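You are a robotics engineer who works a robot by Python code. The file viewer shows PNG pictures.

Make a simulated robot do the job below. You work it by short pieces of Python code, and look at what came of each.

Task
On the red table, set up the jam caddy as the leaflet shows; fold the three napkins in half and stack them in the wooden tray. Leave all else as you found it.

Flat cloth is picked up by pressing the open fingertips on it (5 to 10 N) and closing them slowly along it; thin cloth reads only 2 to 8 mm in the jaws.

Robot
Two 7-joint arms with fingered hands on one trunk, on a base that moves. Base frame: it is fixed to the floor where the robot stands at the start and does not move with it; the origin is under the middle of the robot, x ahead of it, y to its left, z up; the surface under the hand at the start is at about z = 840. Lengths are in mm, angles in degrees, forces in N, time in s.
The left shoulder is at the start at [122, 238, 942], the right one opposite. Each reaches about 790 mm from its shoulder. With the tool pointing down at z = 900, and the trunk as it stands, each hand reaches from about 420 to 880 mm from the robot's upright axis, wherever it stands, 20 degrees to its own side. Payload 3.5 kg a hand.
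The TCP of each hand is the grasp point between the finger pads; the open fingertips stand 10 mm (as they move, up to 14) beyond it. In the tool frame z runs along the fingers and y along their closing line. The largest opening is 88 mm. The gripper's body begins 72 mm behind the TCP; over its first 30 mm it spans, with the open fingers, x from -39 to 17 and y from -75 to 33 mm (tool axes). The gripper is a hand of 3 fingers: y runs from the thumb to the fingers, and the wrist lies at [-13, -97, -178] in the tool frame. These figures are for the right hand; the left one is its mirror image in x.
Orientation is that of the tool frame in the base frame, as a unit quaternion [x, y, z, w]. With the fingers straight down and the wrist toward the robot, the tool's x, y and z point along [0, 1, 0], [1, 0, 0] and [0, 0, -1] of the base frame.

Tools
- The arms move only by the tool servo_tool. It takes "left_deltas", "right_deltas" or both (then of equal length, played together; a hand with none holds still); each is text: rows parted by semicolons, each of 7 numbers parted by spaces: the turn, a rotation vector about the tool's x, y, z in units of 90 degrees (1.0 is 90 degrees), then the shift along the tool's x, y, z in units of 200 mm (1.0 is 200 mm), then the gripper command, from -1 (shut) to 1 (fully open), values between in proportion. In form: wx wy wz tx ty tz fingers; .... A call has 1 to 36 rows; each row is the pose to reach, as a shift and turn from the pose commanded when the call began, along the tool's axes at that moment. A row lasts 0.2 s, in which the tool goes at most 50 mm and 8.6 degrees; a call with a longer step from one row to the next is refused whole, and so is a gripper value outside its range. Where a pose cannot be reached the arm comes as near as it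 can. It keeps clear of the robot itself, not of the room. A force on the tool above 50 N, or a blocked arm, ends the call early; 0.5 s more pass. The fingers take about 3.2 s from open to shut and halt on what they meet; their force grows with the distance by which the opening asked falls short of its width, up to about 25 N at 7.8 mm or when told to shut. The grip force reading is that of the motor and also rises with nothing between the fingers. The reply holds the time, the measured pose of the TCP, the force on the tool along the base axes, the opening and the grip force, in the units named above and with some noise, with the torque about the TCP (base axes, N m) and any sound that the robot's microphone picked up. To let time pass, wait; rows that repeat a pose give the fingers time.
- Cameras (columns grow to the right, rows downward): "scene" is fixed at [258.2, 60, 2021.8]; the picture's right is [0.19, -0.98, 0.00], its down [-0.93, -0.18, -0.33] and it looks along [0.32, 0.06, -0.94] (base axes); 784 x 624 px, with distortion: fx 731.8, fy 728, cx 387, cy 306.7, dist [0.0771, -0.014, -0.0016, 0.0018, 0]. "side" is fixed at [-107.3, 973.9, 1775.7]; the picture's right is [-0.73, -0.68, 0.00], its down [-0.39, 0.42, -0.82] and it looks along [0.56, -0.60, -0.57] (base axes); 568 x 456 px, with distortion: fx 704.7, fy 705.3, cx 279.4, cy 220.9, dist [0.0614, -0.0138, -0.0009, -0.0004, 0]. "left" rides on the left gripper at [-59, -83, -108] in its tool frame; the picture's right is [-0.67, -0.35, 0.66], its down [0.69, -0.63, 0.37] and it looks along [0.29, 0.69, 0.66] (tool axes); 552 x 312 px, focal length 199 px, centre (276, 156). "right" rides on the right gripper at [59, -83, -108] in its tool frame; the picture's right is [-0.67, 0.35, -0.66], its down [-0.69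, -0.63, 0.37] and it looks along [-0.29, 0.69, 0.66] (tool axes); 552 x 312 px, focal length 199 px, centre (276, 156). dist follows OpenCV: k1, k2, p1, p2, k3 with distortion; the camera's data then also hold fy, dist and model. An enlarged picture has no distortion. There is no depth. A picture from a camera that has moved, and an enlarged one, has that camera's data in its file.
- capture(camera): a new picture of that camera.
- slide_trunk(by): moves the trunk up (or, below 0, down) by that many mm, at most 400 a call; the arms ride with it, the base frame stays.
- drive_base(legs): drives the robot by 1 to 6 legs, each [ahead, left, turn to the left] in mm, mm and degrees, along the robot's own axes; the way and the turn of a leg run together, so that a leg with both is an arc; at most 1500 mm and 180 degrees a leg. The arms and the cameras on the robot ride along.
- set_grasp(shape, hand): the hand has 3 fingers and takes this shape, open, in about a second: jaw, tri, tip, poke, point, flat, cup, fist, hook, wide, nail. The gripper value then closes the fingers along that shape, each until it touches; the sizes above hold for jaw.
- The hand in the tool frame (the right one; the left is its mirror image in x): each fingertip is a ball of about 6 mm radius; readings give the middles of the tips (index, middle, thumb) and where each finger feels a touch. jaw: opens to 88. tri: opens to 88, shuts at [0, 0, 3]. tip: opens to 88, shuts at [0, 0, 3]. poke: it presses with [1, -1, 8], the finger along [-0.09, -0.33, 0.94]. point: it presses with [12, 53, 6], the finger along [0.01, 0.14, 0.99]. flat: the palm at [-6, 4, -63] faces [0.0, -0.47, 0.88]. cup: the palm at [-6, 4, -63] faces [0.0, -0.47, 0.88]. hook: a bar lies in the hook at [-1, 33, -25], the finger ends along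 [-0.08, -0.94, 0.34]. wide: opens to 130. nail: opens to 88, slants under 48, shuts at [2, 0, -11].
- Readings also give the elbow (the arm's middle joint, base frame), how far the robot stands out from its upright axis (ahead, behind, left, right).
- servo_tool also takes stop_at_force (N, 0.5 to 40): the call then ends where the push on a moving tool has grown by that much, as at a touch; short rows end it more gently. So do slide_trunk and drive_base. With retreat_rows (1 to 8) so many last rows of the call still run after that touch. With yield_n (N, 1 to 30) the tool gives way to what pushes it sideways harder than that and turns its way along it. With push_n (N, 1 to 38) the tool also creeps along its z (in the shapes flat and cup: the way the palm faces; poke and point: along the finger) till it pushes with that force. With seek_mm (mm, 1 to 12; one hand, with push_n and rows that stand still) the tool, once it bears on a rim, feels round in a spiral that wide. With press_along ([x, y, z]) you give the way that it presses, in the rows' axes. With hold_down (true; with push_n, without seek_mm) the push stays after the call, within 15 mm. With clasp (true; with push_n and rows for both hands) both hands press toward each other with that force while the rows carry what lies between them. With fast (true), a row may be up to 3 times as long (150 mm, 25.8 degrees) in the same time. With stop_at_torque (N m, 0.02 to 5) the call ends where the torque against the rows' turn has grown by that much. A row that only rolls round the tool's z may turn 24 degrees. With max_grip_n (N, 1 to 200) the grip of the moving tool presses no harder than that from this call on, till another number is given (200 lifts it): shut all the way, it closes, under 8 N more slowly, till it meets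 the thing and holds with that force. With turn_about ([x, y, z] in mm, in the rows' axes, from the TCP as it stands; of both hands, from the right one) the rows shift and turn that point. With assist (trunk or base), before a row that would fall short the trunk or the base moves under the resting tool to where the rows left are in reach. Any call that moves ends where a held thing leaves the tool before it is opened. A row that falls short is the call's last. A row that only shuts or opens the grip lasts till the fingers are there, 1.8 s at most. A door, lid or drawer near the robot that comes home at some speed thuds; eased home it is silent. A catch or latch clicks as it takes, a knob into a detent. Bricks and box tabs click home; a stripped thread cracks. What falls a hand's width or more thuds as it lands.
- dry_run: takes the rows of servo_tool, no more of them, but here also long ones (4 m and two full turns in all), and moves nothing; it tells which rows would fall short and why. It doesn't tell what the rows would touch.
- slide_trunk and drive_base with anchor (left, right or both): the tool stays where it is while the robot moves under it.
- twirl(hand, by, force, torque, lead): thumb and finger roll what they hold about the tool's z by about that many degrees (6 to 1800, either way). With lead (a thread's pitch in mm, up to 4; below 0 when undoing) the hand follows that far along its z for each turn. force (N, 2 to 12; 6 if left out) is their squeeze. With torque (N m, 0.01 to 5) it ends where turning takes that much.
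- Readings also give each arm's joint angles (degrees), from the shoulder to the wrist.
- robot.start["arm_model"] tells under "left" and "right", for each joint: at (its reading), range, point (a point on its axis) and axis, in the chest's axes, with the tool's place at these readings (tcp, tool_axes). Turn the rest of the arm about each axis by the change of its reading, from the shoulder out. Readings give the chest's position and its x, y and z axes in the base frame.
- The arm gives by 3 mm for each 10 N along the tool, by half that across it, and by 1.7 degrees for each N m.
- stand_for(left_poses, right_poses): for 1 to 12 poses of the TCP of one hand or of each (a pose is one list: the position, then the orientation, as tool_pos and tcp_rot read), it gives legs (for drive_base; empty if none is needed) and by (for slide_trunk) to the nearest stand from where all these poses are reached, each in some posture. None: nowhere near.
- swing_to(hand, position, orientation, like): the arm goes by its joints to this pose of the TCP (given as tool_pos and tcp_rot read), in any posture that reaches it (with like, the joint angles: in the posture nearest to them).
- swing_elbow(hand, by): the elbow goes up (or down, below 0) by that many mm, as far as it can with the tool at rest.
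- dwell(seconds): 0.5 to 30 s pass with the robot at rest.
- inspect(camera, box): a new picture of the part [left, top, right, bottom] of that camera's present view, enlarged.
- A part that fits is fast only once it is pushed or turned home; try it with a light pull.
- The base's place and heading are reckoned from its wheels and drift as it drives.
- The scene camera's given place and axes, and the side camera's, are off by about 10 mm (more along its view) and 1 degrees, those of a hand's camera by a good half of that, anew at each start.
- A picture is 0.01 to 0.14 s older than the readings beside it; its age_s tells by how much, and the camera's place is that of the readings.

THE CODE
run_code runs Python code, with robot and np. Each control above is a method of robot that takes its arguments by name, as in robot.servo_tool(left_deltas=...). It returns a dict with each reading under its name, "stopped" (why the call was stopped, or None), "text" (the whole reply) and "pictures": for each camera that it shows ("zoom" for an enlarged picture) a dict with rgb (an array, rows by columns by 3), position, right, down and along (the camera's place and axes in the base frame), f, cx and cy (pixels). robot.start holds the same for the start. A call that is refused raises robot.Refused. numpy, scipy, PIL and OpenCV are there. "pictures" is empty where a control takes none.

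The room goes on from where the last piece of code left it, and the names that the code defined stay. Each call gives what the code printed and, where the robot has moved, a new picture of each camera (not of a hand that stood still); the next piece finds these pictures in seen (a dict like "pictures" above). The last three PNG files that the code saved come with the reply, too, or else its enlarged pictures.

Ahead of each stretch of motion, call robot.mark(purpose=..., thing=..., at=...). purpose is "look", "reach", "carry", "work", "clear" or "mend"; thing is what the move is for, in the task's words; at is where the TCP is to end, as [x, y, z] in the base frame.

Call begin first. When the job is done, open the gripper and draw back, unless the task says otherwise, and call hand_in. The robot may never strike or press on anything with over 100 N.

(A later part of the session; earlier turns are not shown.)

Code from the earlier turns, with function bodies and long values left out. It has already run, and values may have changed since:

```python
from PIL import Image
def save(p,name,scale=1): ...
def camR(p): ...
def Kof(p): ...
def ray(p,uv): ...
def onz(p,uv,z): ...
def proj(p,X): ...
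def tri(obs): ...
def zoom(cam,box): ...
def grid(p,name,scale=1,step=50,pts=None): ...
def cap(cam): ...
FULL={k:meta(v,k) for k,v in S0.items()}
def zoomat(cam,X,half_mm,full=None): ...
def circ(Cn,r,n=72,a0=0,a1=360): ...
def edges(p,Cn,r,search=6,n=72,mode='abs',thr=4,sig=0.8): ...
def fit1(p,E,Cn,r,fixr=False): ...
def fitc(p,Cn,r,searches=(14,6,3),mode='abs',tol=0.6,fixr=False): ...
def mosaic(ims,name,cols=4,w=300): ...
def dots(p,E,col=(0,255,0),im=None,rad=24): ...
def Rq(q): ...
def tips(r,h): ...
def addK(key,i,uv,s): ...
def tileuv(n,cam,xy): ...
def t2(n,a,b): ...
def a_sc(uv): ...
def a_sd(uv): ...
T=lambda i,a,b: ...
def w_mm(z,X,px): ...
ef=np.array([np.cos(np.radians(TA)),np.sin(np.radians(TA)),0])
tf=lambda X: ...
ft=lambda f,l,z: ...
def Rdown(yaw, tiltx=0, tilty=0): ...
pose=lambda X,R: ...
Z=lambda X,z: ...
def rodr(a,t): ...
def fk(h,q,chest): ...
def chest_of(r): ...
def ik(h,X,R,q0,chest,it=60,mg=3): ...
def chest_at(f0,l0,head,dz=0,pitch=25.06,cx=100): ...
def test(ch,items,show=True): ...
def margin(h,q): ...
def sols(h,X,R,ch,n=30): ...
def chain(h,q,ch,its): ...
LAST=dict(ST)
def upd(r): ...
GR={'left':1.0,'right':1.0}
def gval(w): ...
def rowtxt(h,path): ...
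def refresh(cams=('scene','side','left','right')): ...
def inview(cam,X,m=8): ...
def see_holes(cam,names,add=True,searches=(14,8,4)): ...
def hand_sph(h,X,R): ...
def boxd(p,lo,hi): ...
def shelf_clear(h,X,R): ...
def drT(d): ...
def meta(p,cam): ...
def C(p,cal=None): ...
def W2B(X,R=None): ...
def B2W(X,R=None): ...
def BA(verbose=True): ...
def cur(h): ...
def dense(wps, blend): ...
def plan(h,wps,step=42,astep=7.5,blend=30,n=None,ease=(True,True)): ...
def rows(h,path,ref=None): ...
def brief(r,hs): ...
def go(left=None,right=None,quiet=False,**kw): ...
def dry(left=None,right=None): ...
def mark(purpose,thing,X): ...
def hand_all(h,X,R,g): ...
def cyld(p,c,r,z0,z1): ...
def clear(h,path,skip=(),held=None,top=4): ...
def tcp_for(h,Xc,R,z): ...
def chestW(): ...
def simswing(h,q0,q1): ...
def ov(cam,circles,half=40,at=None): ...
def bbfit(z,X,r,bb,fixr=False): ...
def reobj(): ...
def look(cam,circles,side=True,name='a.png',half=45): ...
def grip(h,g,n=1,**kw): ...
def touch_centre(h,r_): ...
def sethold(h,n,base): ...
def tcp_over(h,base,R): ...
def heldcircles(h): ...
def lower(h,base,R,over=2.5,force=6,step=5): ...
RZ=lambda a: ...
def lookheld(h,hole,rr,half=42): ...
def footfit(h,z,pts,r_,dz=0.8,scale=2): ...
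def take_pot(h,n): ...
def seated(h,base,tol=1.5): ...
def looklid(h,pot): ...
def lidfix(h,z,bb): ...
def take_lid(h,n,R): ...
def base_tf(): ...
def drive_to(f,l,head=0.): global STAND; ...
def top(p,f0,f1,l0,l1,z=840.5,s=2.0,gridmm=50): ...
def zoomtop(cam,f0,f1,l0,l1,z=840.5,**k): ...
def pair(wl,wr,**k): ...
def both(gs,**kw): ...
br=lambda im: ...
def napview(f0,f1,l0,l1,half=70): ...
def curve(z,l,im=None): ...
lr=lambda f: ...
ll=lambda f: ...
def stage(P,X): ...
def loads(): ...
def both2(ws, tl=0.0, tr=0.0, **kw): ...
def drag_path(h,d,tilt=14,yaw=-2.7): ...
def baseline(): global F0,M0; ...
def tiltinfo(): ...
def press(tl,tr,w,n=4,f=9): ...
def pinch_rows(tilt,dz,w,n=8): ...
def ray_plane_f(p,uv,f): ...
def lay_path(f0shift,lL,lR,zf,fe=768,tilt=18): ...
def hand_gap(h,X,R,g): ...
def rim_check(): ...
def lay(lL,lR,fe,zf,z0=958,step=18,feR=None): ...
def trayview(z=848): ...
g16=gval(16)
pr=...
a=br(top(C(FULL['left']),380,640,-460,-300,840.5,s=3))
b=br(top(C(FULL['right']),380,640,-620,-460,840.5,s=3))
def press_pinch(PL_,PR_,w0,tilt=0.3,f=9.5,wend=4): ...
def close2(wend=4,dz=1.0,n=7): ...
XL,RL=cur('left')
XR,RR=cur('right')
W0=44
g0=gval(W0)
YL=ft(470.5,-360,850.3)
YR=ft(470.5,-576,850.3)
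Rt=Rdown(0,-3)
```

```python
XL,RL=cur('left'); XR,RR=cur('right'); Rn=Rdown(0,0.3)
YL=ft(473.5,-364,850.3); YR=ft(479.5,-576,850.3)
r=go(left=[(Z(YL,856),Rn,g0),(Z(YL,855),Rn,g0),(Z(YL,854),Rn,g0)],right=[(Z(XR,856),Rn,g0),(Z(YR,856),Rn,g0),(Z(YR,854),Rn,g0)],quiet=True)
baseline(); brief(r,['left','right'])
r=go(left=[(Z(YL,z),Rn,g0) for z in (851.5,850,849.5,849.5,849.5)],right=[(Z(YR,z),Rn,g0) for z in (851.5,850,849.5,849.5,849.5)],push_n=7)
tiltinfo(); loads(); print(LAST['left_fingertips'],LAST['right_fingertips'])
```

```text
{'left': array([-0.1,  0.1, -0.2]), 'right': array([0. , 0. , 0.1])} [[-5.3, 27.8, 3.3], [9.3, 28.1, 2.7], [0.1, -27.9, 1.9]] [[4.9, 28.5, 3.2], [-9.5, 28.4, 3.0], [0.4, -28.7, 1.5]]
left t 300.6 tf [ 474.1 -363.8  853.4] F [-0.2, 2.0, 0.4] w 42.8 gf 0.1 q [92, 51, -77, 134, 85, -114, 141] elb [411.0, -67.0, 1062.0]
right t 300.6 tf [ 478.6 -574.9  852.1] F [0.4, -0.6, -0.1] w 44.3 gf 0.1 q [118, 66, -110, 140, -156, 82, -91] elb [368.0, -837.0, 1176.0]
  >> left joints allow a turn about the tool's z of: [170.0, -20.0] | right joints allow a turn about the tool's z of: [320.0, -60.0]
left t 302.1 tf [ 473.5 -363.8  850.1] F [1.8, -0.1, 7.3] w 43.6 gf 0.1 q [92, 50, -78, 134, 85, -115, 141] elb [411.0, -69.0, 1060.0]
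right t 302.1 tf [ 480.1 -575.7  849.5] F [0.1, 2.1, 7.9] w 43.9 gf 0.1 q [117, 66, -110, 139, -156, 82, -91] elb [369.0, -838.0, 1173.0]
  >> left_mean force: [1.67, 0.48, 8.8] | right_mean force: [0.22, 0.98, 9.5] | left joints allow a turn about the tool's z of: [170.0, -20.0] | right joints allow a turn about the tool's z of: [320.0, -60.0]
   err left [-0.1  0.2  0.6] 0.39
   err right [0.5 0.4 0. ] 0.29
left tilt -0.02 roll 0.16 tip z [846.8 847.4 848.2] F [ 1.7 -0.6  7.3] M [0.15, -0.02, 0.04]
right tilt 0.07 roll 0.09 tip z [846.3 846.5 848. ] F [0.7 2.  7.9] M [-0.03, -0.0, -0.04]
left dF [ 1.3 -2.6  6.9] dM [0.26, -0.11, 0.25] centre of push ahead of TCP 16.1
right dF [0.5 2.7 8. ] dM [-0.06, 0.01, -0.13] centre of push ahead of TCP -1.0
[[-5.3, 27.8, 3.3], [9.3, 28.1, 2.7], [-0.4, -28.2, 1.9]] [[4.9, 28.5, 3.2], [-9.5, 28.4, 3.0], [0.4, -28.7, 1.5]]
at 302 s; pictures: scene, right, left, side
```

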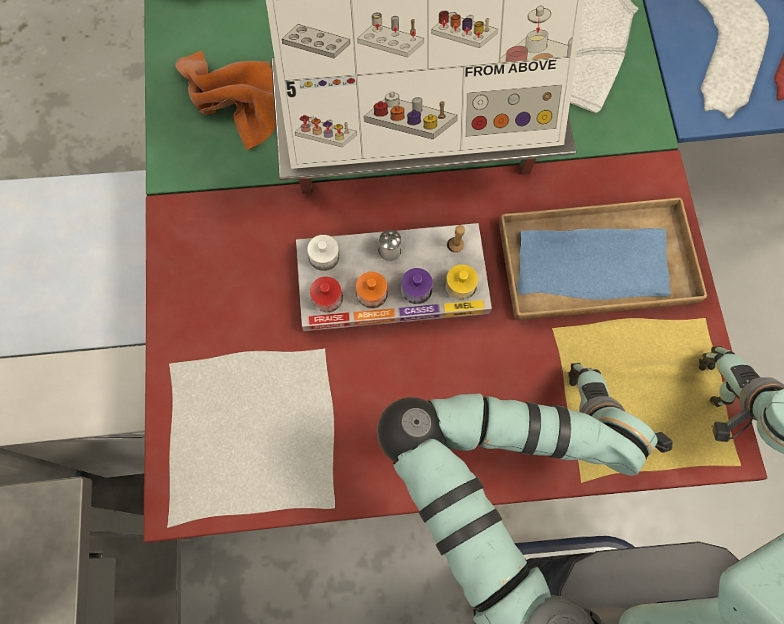

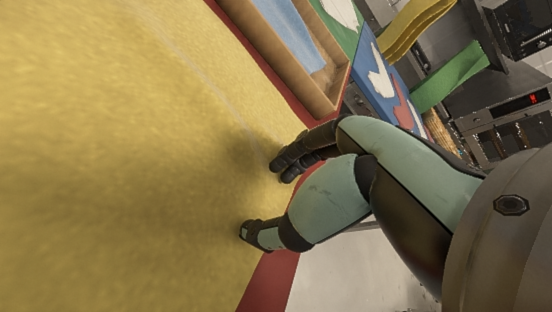

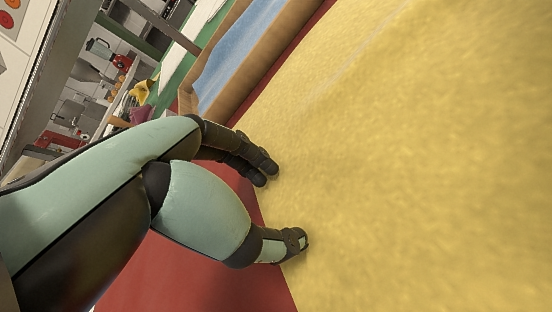

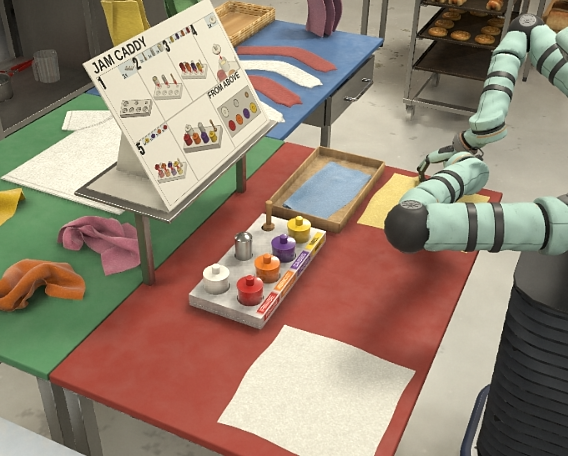

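```python
mark('work','yellow napkin',YL)
r=upd(robot.servo_tool(left_deltas=pinch_rows(-0.5,0.4,18,6),right_deltas=pinch_rows(-0.1,0.4,18,6))); GR['left']=GR['right']=gval(18)
brief(r,['left','right']); tiltinfo(); loads(); print(LAST['left_fingertips'],LAST['right_fingertips'])
napview(310,640,-640,-290,50)
```

```text
left t 303.8 tf [ 473.3 -363.8  849.4] F [1.4, 0.2, 4.9] w 10.1 gf 2.5 q [92, 50, -78, 134, 85, -115, 142] elb [411.0, -69.0, 1060.0]
right t 303.8 tf [ 480.4 -576.8  849.4] F [2.4, 0.3, 5.4] w 10.4 gf 2.6 q [117, 66, -110, 140, -157, 82, -91] elb [369.0, -838.0, 1174.0]
  >> left joints allow a turn about the tool's z of: [180.0, -20.0] | right joints allow a turn about the tool's z of: [320.0, -60.0]
left tilt -0.12 roll 0.23 tip z [847.4 847.7 848.1] F [ 1.4 -0.2  4.9] M [0.07, -0.21, -0.04]
right tilt 0.07 roll 0.09 tip z [846.8 848.1 848.5] F [ 2.4 -0.4  5.4] M [-0.03, 0.15, 0.04]
left dF [ 1.  -2.2  4.5] dM [0.18, -0.31, 0.17] centre of push ahead of TCP 68.0
right dF [2.2 0.3 5.5] dM [-0.05, 0.16, -0.05] centre of push ahead of TCP -29.7
[[-4.4, 9.0, 2.0], [9.0, 10.2, 1.8], [-1.5, -6.3, 1.3]] [[4.2, 6.9, 2.6], [-9.9, 10.3, 1.3], [0.2, -7.6, 0.9]]
at 304 s; pictures: scene, right, left, side, a.png, b.png
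```

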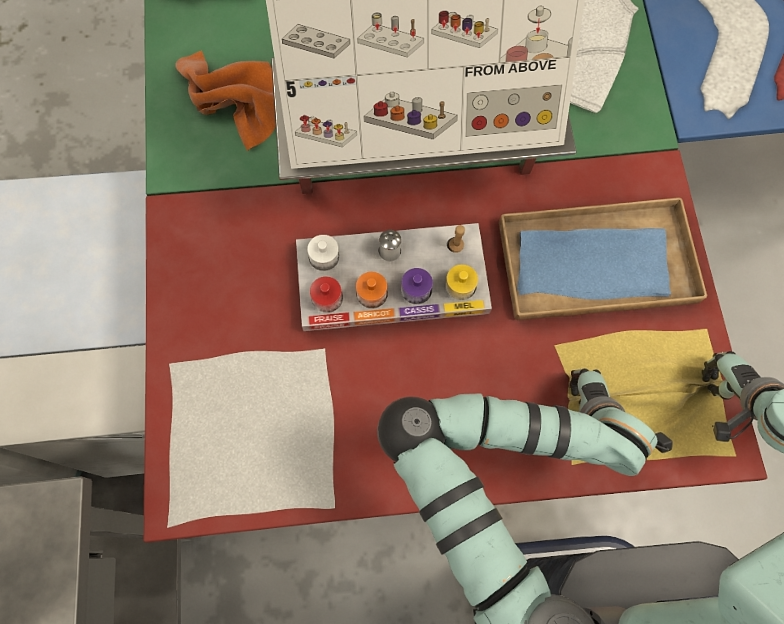

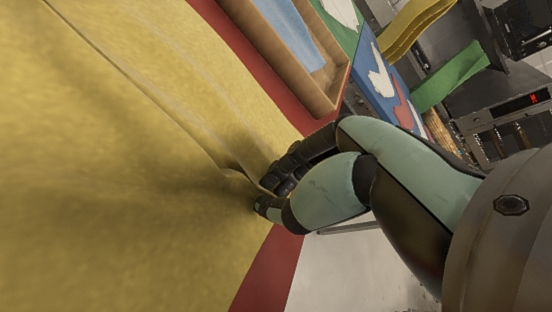

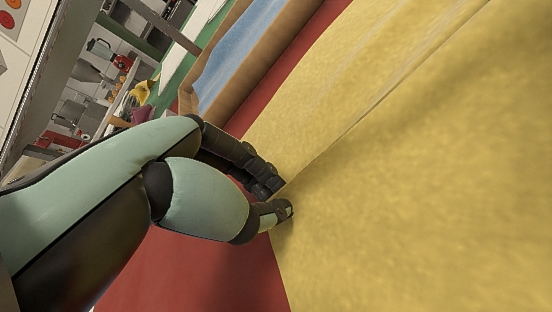

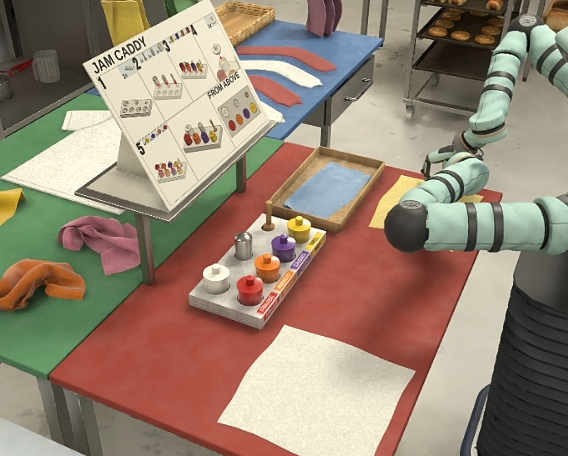

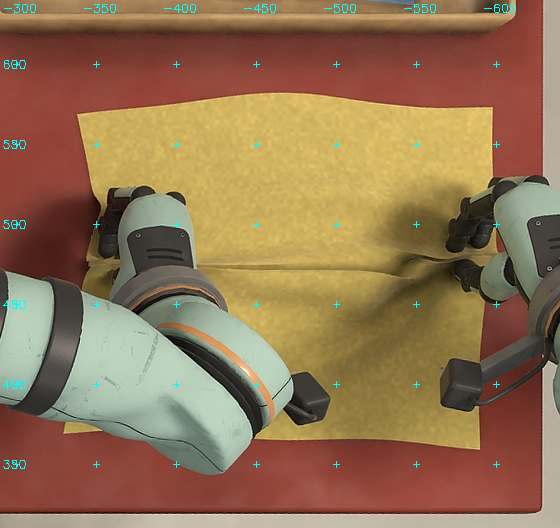

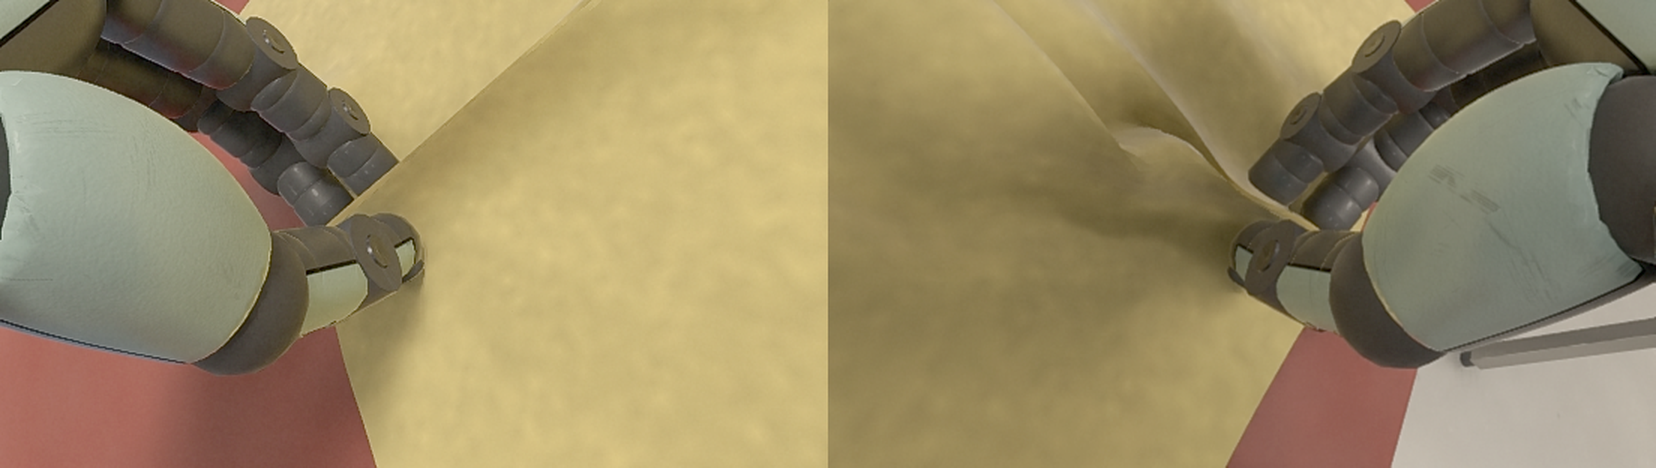

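```python
gs=gval(0.85)
r=both([gs],max_grip_n=8)
napview(310,640,-640,-290,40)
```

```text
left t 305.0 tf [ 473.5 -363.8  849. ] F [1.3, 1.1, 3.4] w 8.6 gf 8.5 q [92, 50, -78, 134, 85, -115, 142] elb [411.0, -69.0, 1059.0]
right t 305.0 tf [ 480.3 -576.9  848.6] F [2.1, 0.9, 4.9] w 9.0 gf 7.9 q [117, 66, -110, 140, -157, 82, -91] elb [369.0, -838.0, 1173.0]
  >> left_mean force: [0.95, 0.32, 4.09] | right_mean force: [2.47, 0.63, 5.47] | left joints allow a turn about the tool's z of: [180.0, -20.0] | right joints allow a turn about the tool's z of: [320.0, -60.0]
  tips [[-4.7, 6.8, 1.9], [8.5, 7.8, 2.0], [-1.5, -6.3, 1.3]] [[4.7, 6.6, 2.1], [-11.1, 8.6, 1.7], [0.2, -7.6, 0.9]]
at 305 s; pictures: scene, side, a.png, b.png
```

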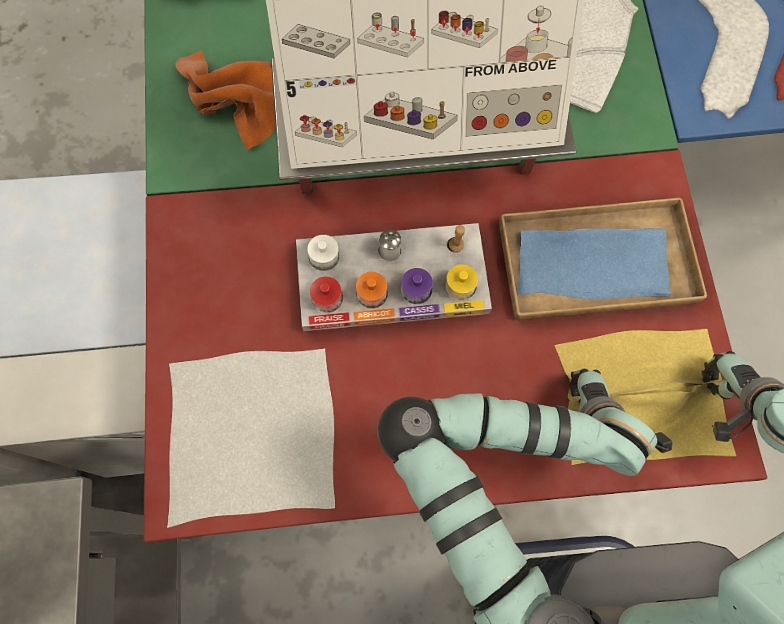

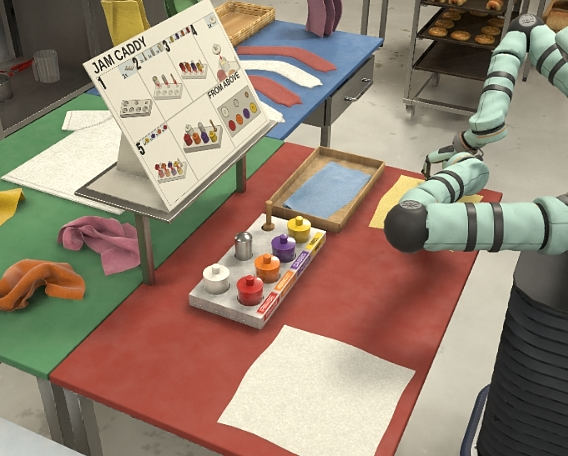

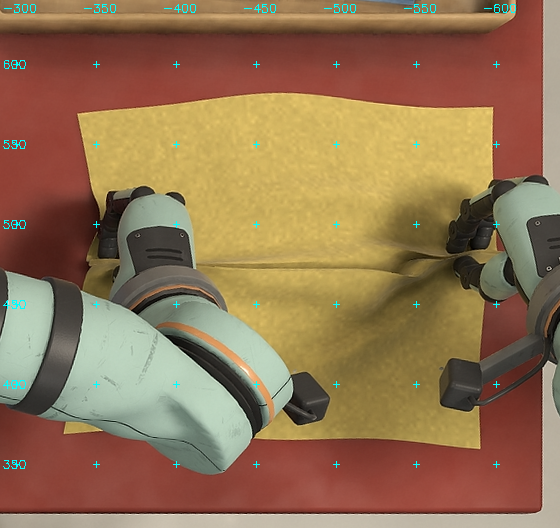

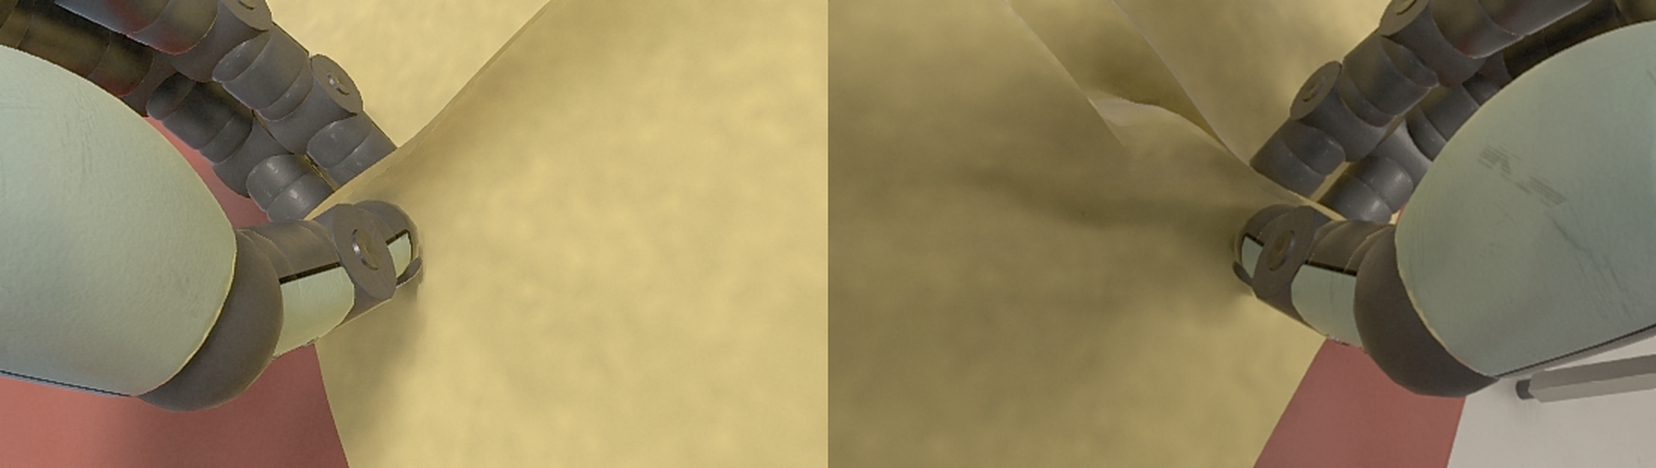

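```python
XL,RL=cur('left'); XR,RR=cur('right'); R0_=Rdown(0,0)
mark('carry','yellow napkin',ft(758,-326,866))
pl0=[(Z(XL,z),RL,gs) for z in (854,862)]; pr0=[(Z(XR,z),RR,gs) for z in (854,862)]
def tail(h,X0,R0,wps,**k):
    # plan from a given pose (not the measured one)
    keep=(LAST[h+'_tool_pos'],LAST[h+'_tcp_rot'])
    global cur
    c0=cur; cur=lambda hh:(X0,R0) if hh==h else c0(hh)
    try: return plan(h,wps,**k)
    finally: cur=c0
wl=[(ft(476,-362,940),R0_),(ft(482,-352,985),R0_),(ft(510,-330,1000),R0_)]; wr=[(ft(478,-575,940),R0_),(ft(482,-565,985),R0_),(ft(510,-543,1000),R0_)]
a=tail('left',Z(XL,862),RL,wl,step=19,ease=(True,True),n=12); b=tail('right',Z(XR,862),RR,wr,step=19,n=12)
r=go(left=pl0+a,right=pr0+b)
print(LAST['left_fingertips'],LAST['right_fingertips'])
refresh()
Image.fromarray(br(zoomat('scene',ft(505,-437,930),130)['rgb'])).save('a.png')
Image.fromarray(br(np.hstack([FULL['left']['rgb'],FULL['right']['rgb']]))).resize((1656,468),Image.LANCZOS).save('b.png')
```

```text
left t 308.1 tf [ 509.7 -329.3  998.2] F [-0.2, -0.3, -0.9] w 8.3 gf 8.0 q [106, 63, -64, 128, 109, -113, 125] elb [379.0, -33.0, 1149.0]
right t 308.1 tf [ 510.4 -542.8  998.8] F [-1.1, 0.2, -0.4] w 8.3 gf 7.5 q [135, 68, -98, 128, -125, 85, -113] elb [336.0, -826.0, 1244.0]
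  >> left joints allow a turn about the tool's z of: [120.0, -80.0] | right joints allow a turn about the tool's z of: [300.0, -50.0]
   err left [-0.5  0.6 -1.8] 0.45
   err right [ 0.3  0.4 -1.2] 0.36
[[-4.7, 6.8, 1.9], [8.8, 7.5, 2.9], [-1.1, -4.4, 0.8]] [[4.5, 5.4, 1.7], [-11.1, 8.6, 1.7], [0.2, -7.6, 0.9]]
at 309 s; pictures: scene, right, left, side, a.png, b.png
```

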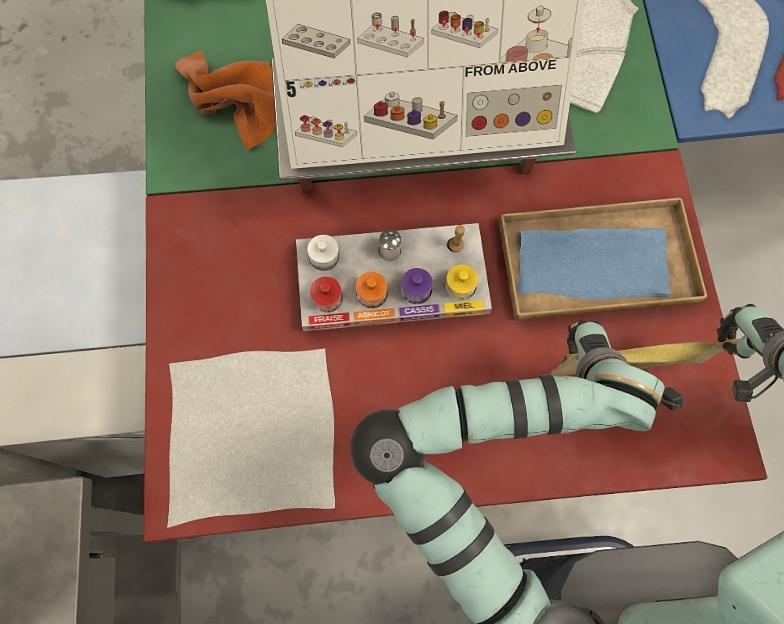

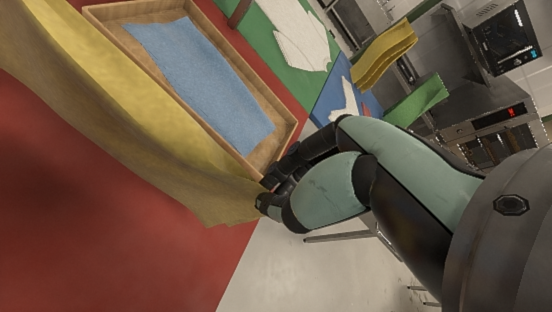

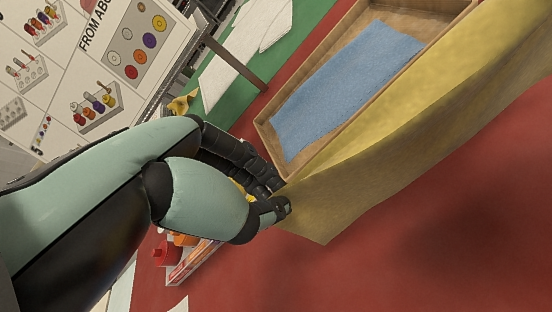

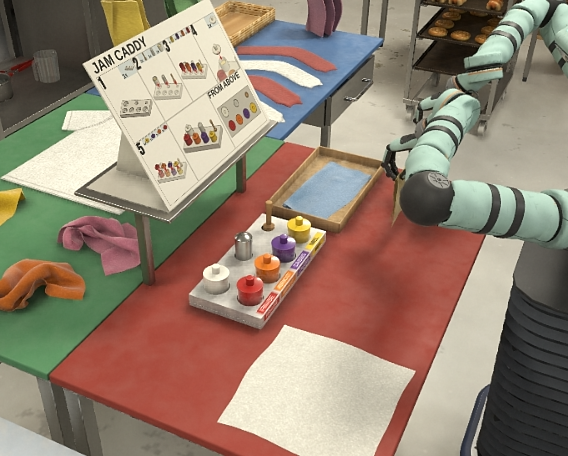

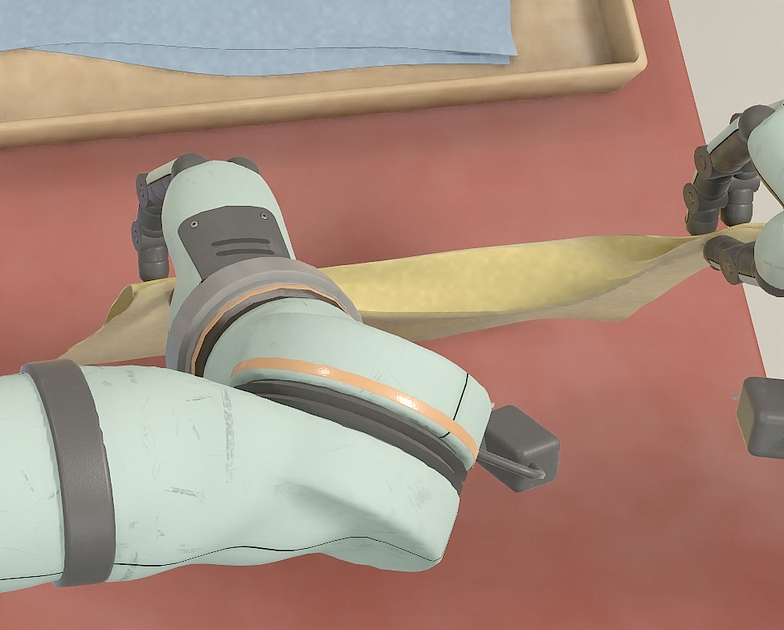

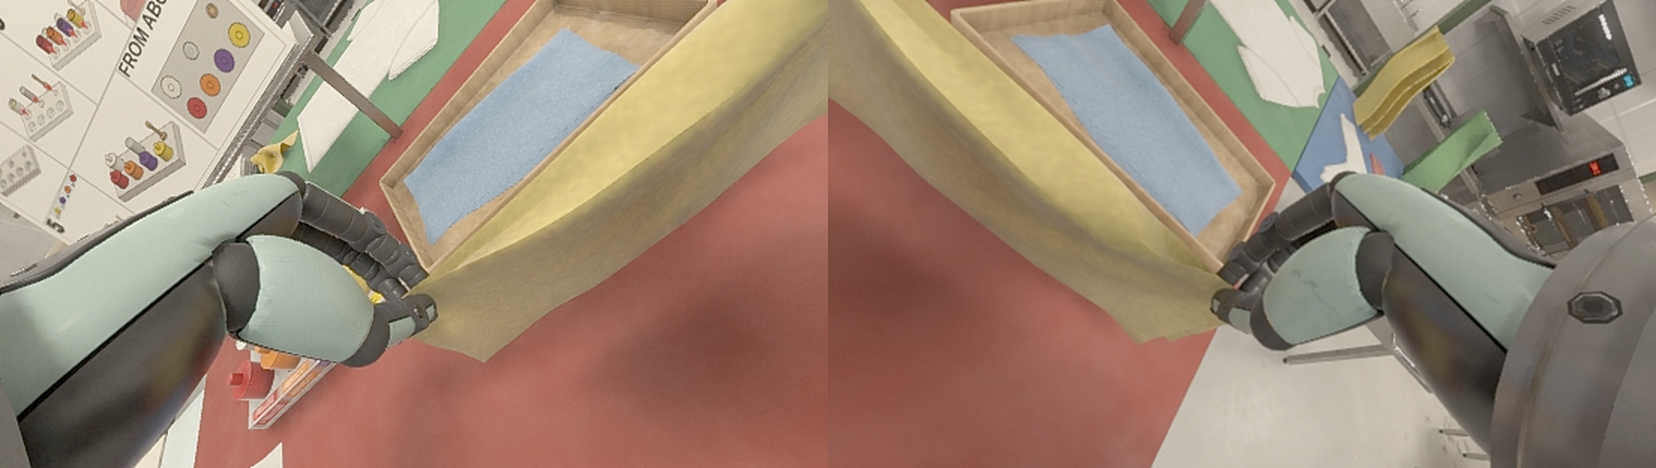

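```python
def lay(lL,lR,feL,feR,zf,z0=958,step=19,tilt=8):
    def w(l,fe):
        pts=[(578,z0+4,4),(640,z0-12,7),(692,912+(zf-860)*0.5,tilt),(fe-27,882+(zf-860)*0.7,tilt),(fe,zf,tilt)]
        return [(ft(f,l,z),Rdown(0,t)) for f,z,t in pts]
    return pair(w(lL,feL),w(lR,feR),step=step)
pl,pr=lay(-325,-539.5,759,754,866)
if dry(pl,pr):
    r=go(left=pl,right=pr)
    trayview(850)
```

```text
dry 18 every row is in reach
left t 316.2 tf [ 758.7 -325.9  866.5] F [1.3, 0.5, -0.8] w 8.3 gf 7.9 q [94, 30, -59, 50, 84, -85, 63] elb [438.0, -166.0, 1043.0]
right t 316.2 tf [ 754.7 -538.3  866.2] F [-0.8, 1.2, 1.3] w 8.3 gf 7.7 q [108, 35, -97, 53, -108, 65, -152] elb [438.0, -703.0, 1111.0]
  >> left joints allow a turn about the tool's z of: [40.0, -40.0] | right joints allow a turn about the tool's z of: [40.0, -10.0]
   err left [-0.  -1.   0.5] 0.33
   err right [0.3 1.3 0.2] 0.3
at 316 s; pictures: scene, right, left, side, a.png, b.png, c.png
```

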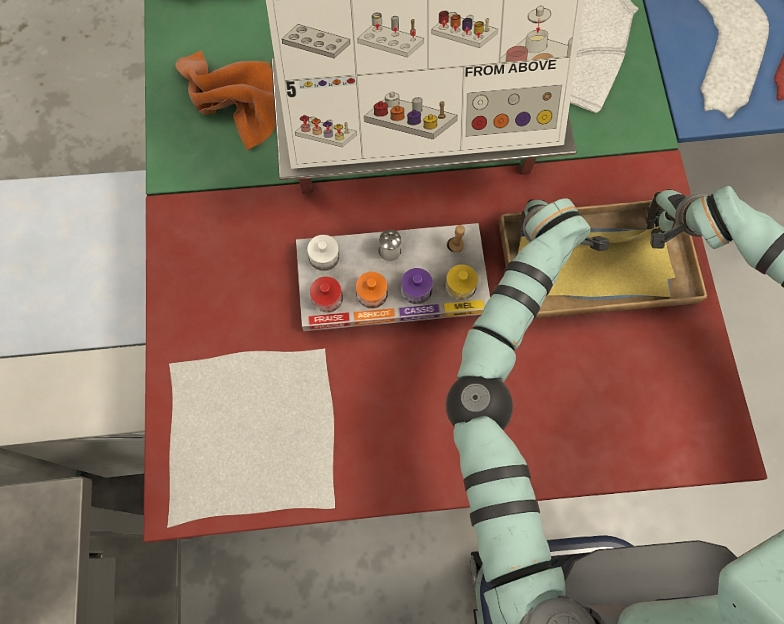

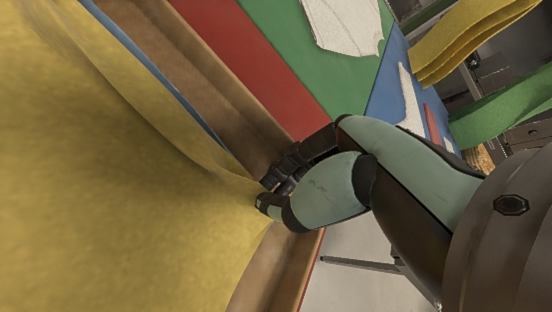

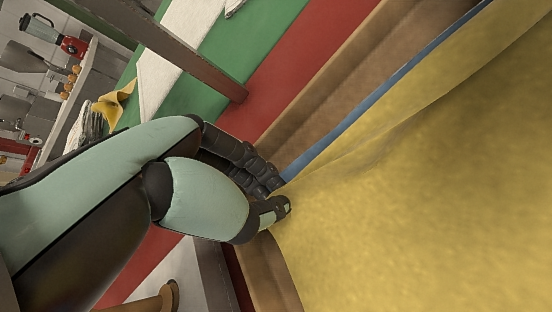

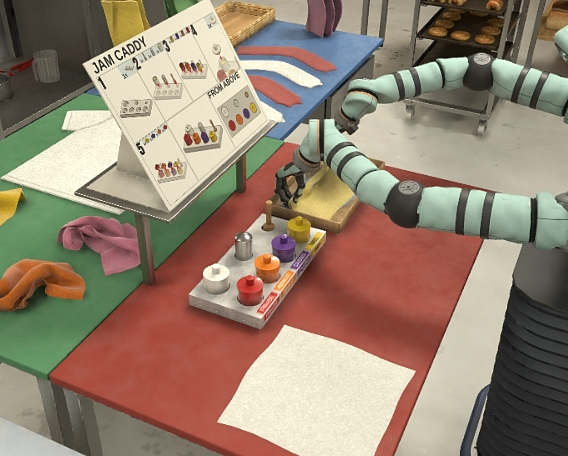

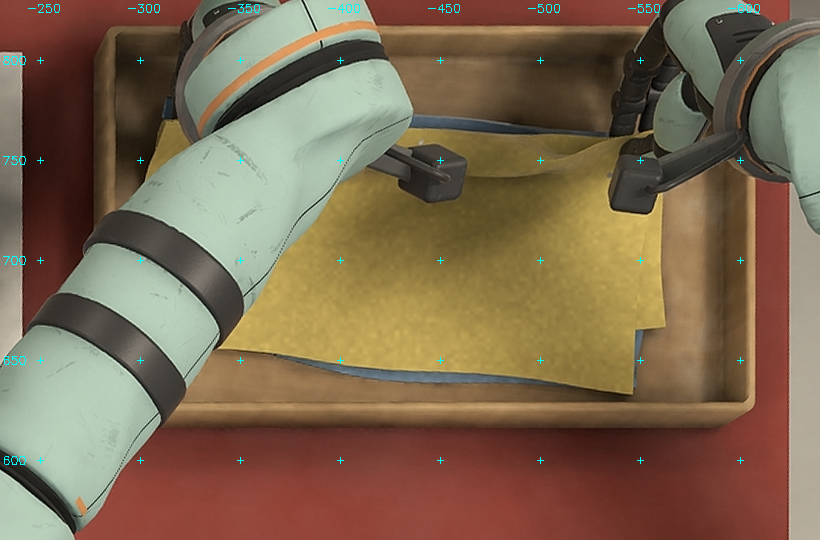

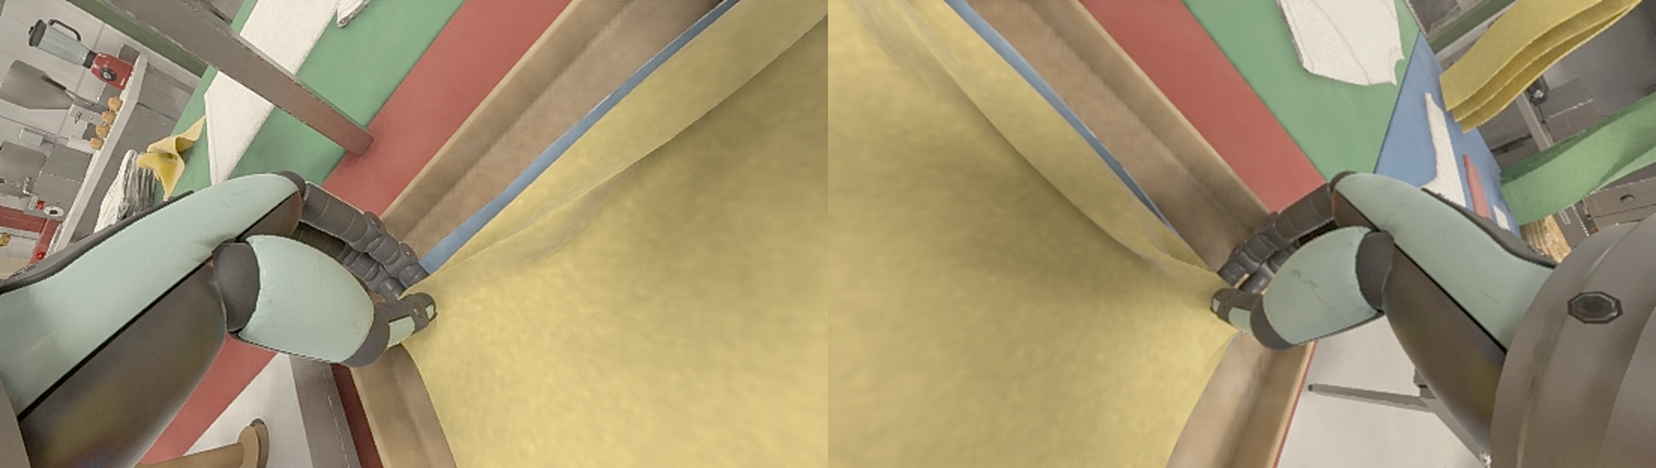

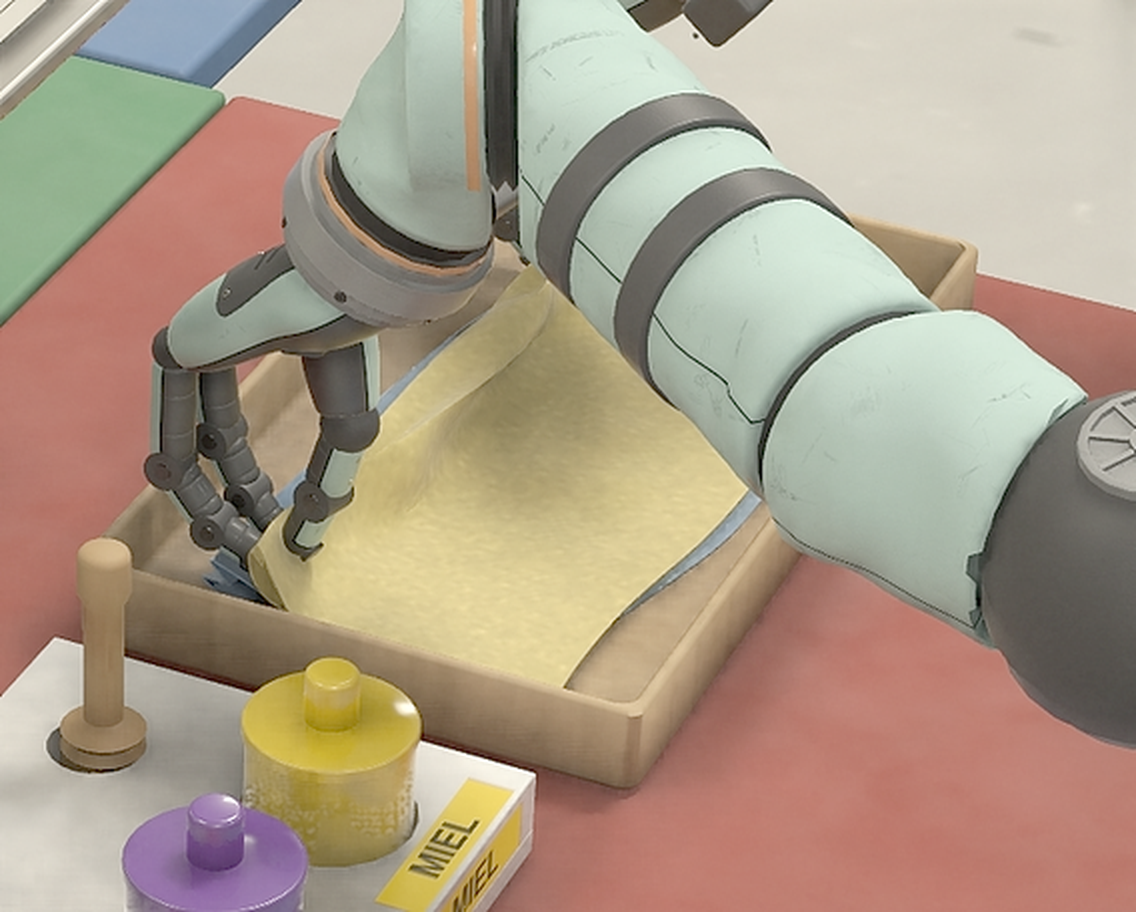

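```python
XL,RL=cur('left'); XR,RR=cur('right'); g=gval(18)
mark('clear','yellow napkin',ft(690,-330,915))
r=go(left=[(XL,RL,g)],right=[(XR,RR,g)],max_grip_n=200)
pl,pr=pair([(Z(XL,895)+ef*4,RL,g),(ft(730,-328,918),Rdown(0,4),g),(ft(680,-330,915),Rdown(0,0),g)],[(Z(XR,895)+ef*4,RR,g),(ft(730,-538,918),Rdown(0,4),g),(ft(680,-540,915),Rdown(0,0),g)],step=20,blend=12)
r=go(left=pl,right=pr)
trayview(850)
a=br(top(C(FULL['left']),610,810,-440,-275,849,s=4)); b=br(top(C(FULL['right']),610,810,-600,-435,849,s=4))
Image.fromarray(np.hstack([a,b])).save('b.png')
```

```text
left t 317.9 tf [ 758.7 -325.8  866.3] F [1.3, 1.1, -0.8] w 17.3 gf 0.0 q [94, 30, -59, 50, 84, -85, 63] elb [438.0, -166.0, 1043.0]
right t 317.9 tf [ 753.7 -539.2  866.4] F [0.5, 0.4, 0.1] w 18.7 gf 0.0 q [109, 36, -98, 54, -108, 65, -151] elb [437.0, -704.0, 1112.0]
  >> left_mean force: [1.25, 0.91, -0.79] | right_mean force: [-0.67, 0.82, 1.17] | left joints allow a turn about the tool's z of: [40.0, -40.0] | right joints allow a turn about the tool's z of: [40.0, -10.0]
   err left [-0.   0.1 -0.2] 0.0
   err right [-0.7 -1.1  0.2] 0.0
left t 320.4 tf [ 679.1 -329.5  914.2] F [2.4, 2.4, 0.5] w 17.3 gf 0.2 q [90, 46, -60, 90, 82, -97, 91] elb [417.0, -83.0, 1054.0]
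right t 320.4 tf [ 679.9 -539.7  915.1] F [0.9, 0.9, 0.2] w 18.7 gf 0.1 q [118, 52, -101, 91, -125, 66, -124] elb [406.0, -771.0, 1173.0]
  >> left joints allow a turn about the tool's z of: [110.0, -90.0] | right joints allow a turn about the tool's z of: [100.0, -30.0]
   err left [-0.9  0.2 -0.8] 0.42
   err right [-0.2  0.2  0.1] 0.23
at 320 s; pictures: scene, right, left, side, a.png, c.png, b.png
```

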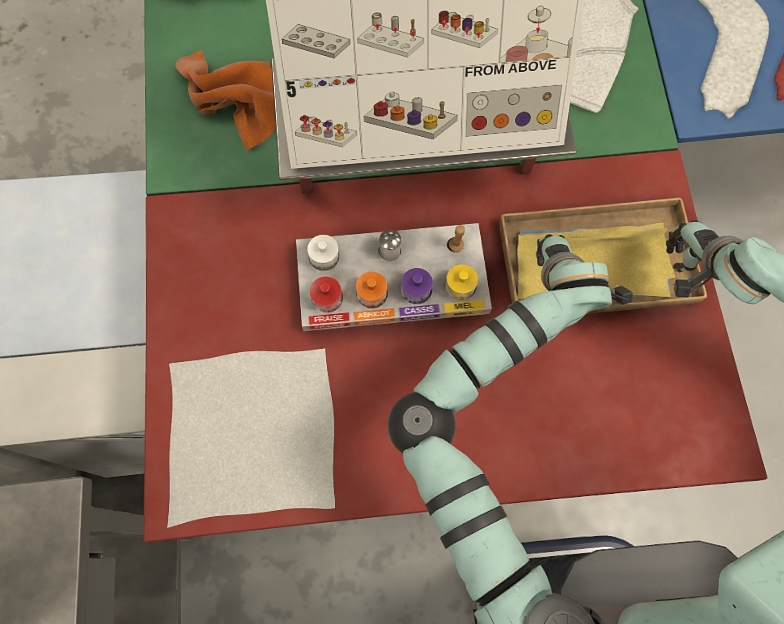

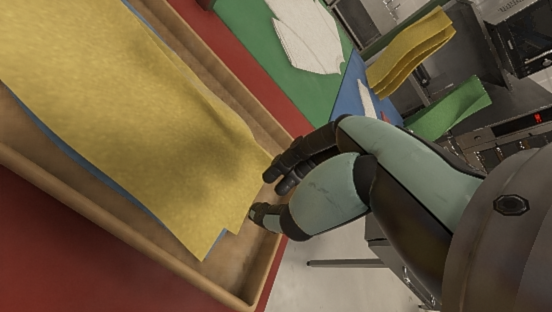

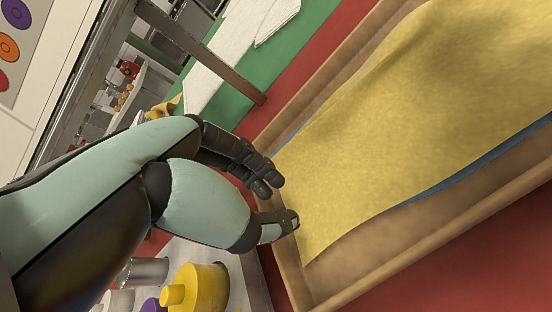

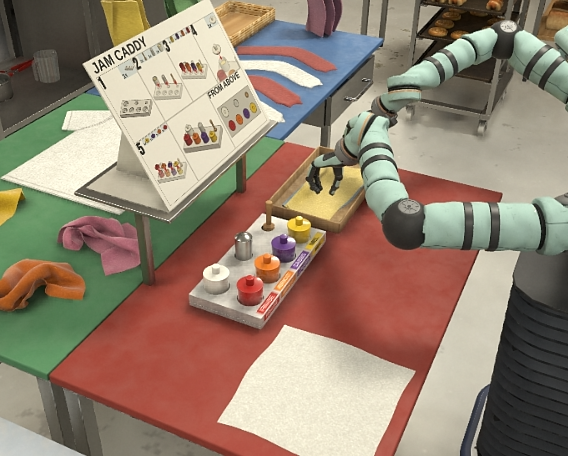

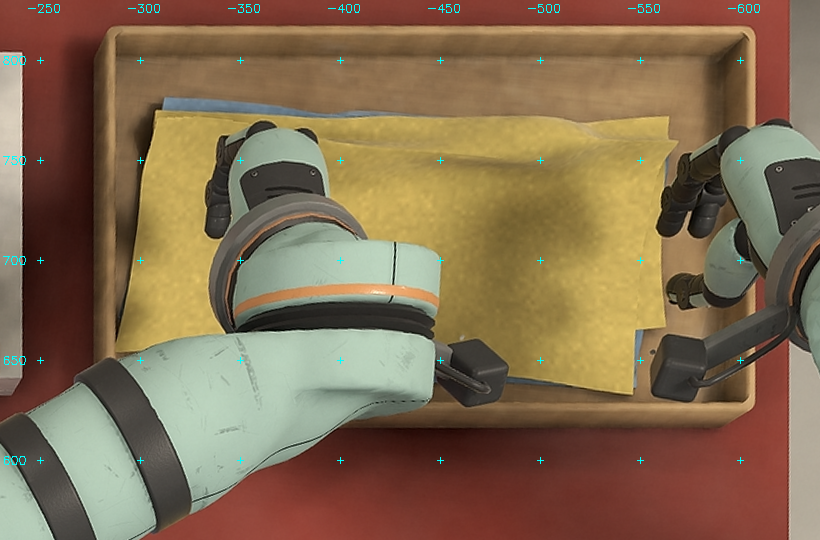

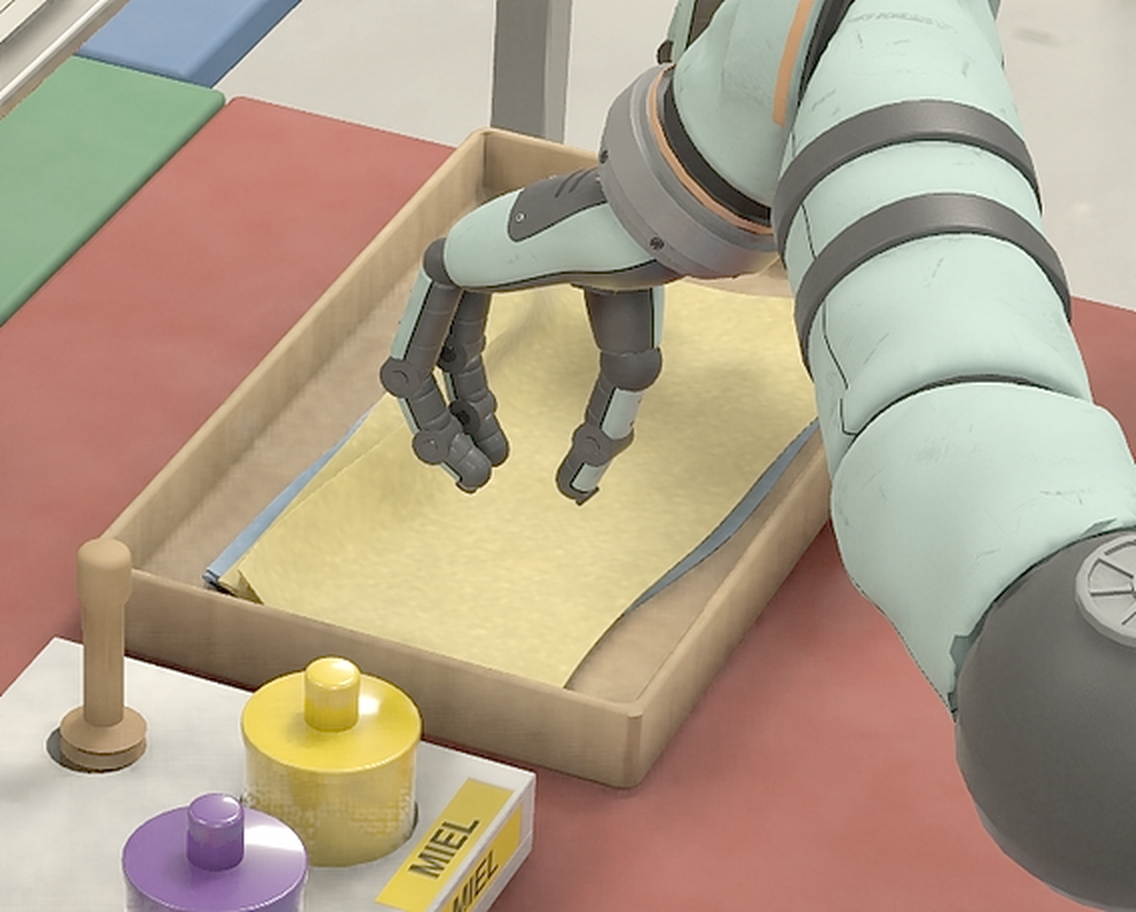

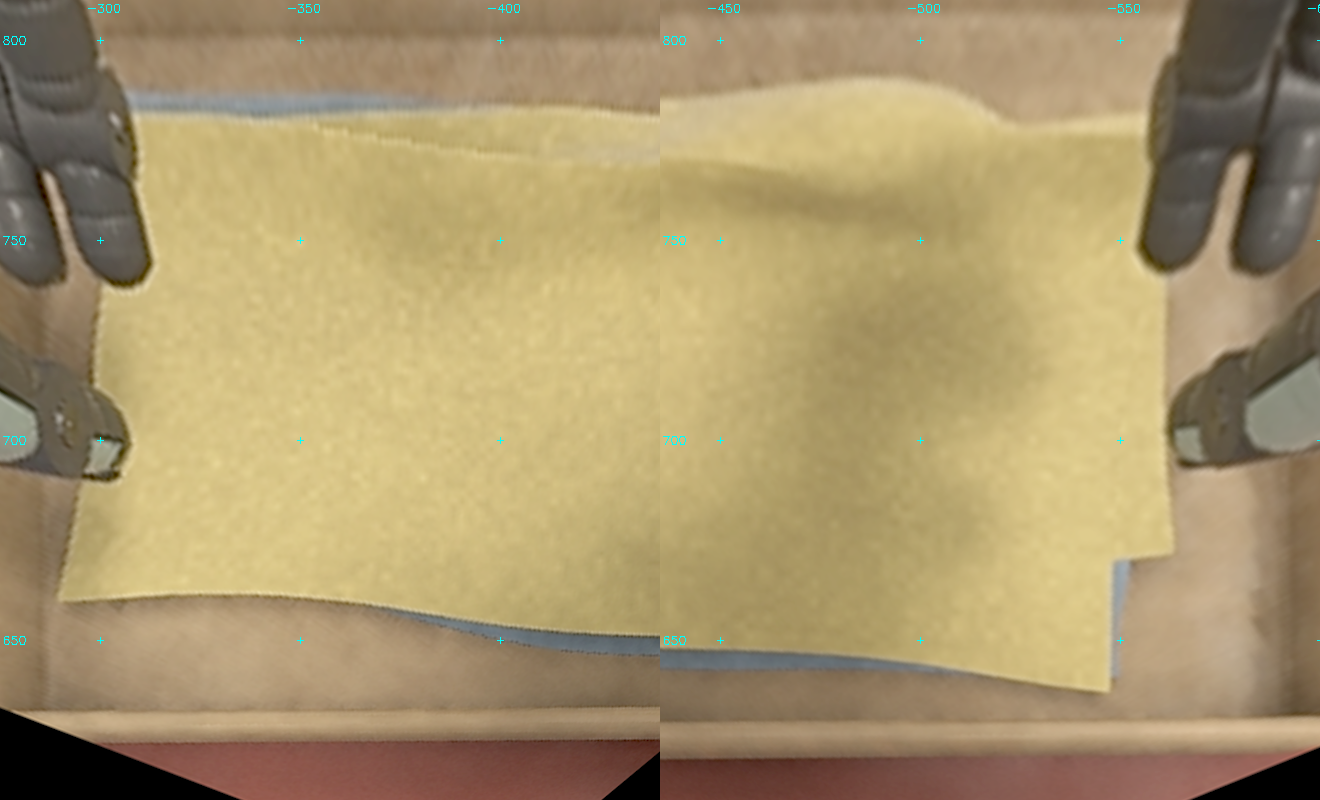

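```python
refresh()
zs=zoomat('scene',ft(715,-320,850),55); zl=zoomat('left',ft(680,-305,850),55)
zs2=zoomat('scene',ft(745,-530,855),55); zr=zoomat('right',ft(755,-535,858),55)
def enh(a):
    a=a.astype(float); lo,hi=np.percentile(a,2),np.percentile(a,99.5); return np.clip((a-lo)/(hi-lo)*255,0,255).astype('uint8')
Image.fromarray(np.hstack([enh(zs['rgb']),enh(zs2['rgb'])])).save('a.png')
Image.fromarray(np.hstack([enh(zl['rgb']),enh(zr['rgb'])])).resize((1656,468),Image.LANCZOS).save('b.png')
zd=zoomat('side',ft(750,-400,855),60); Image.fromarray(enh(zd['rgb'])).resize((1136,906),Image.LANCZOS).save('c.png')
```

```text
at 320 s; pictures: a.png, b.png, c.png
```

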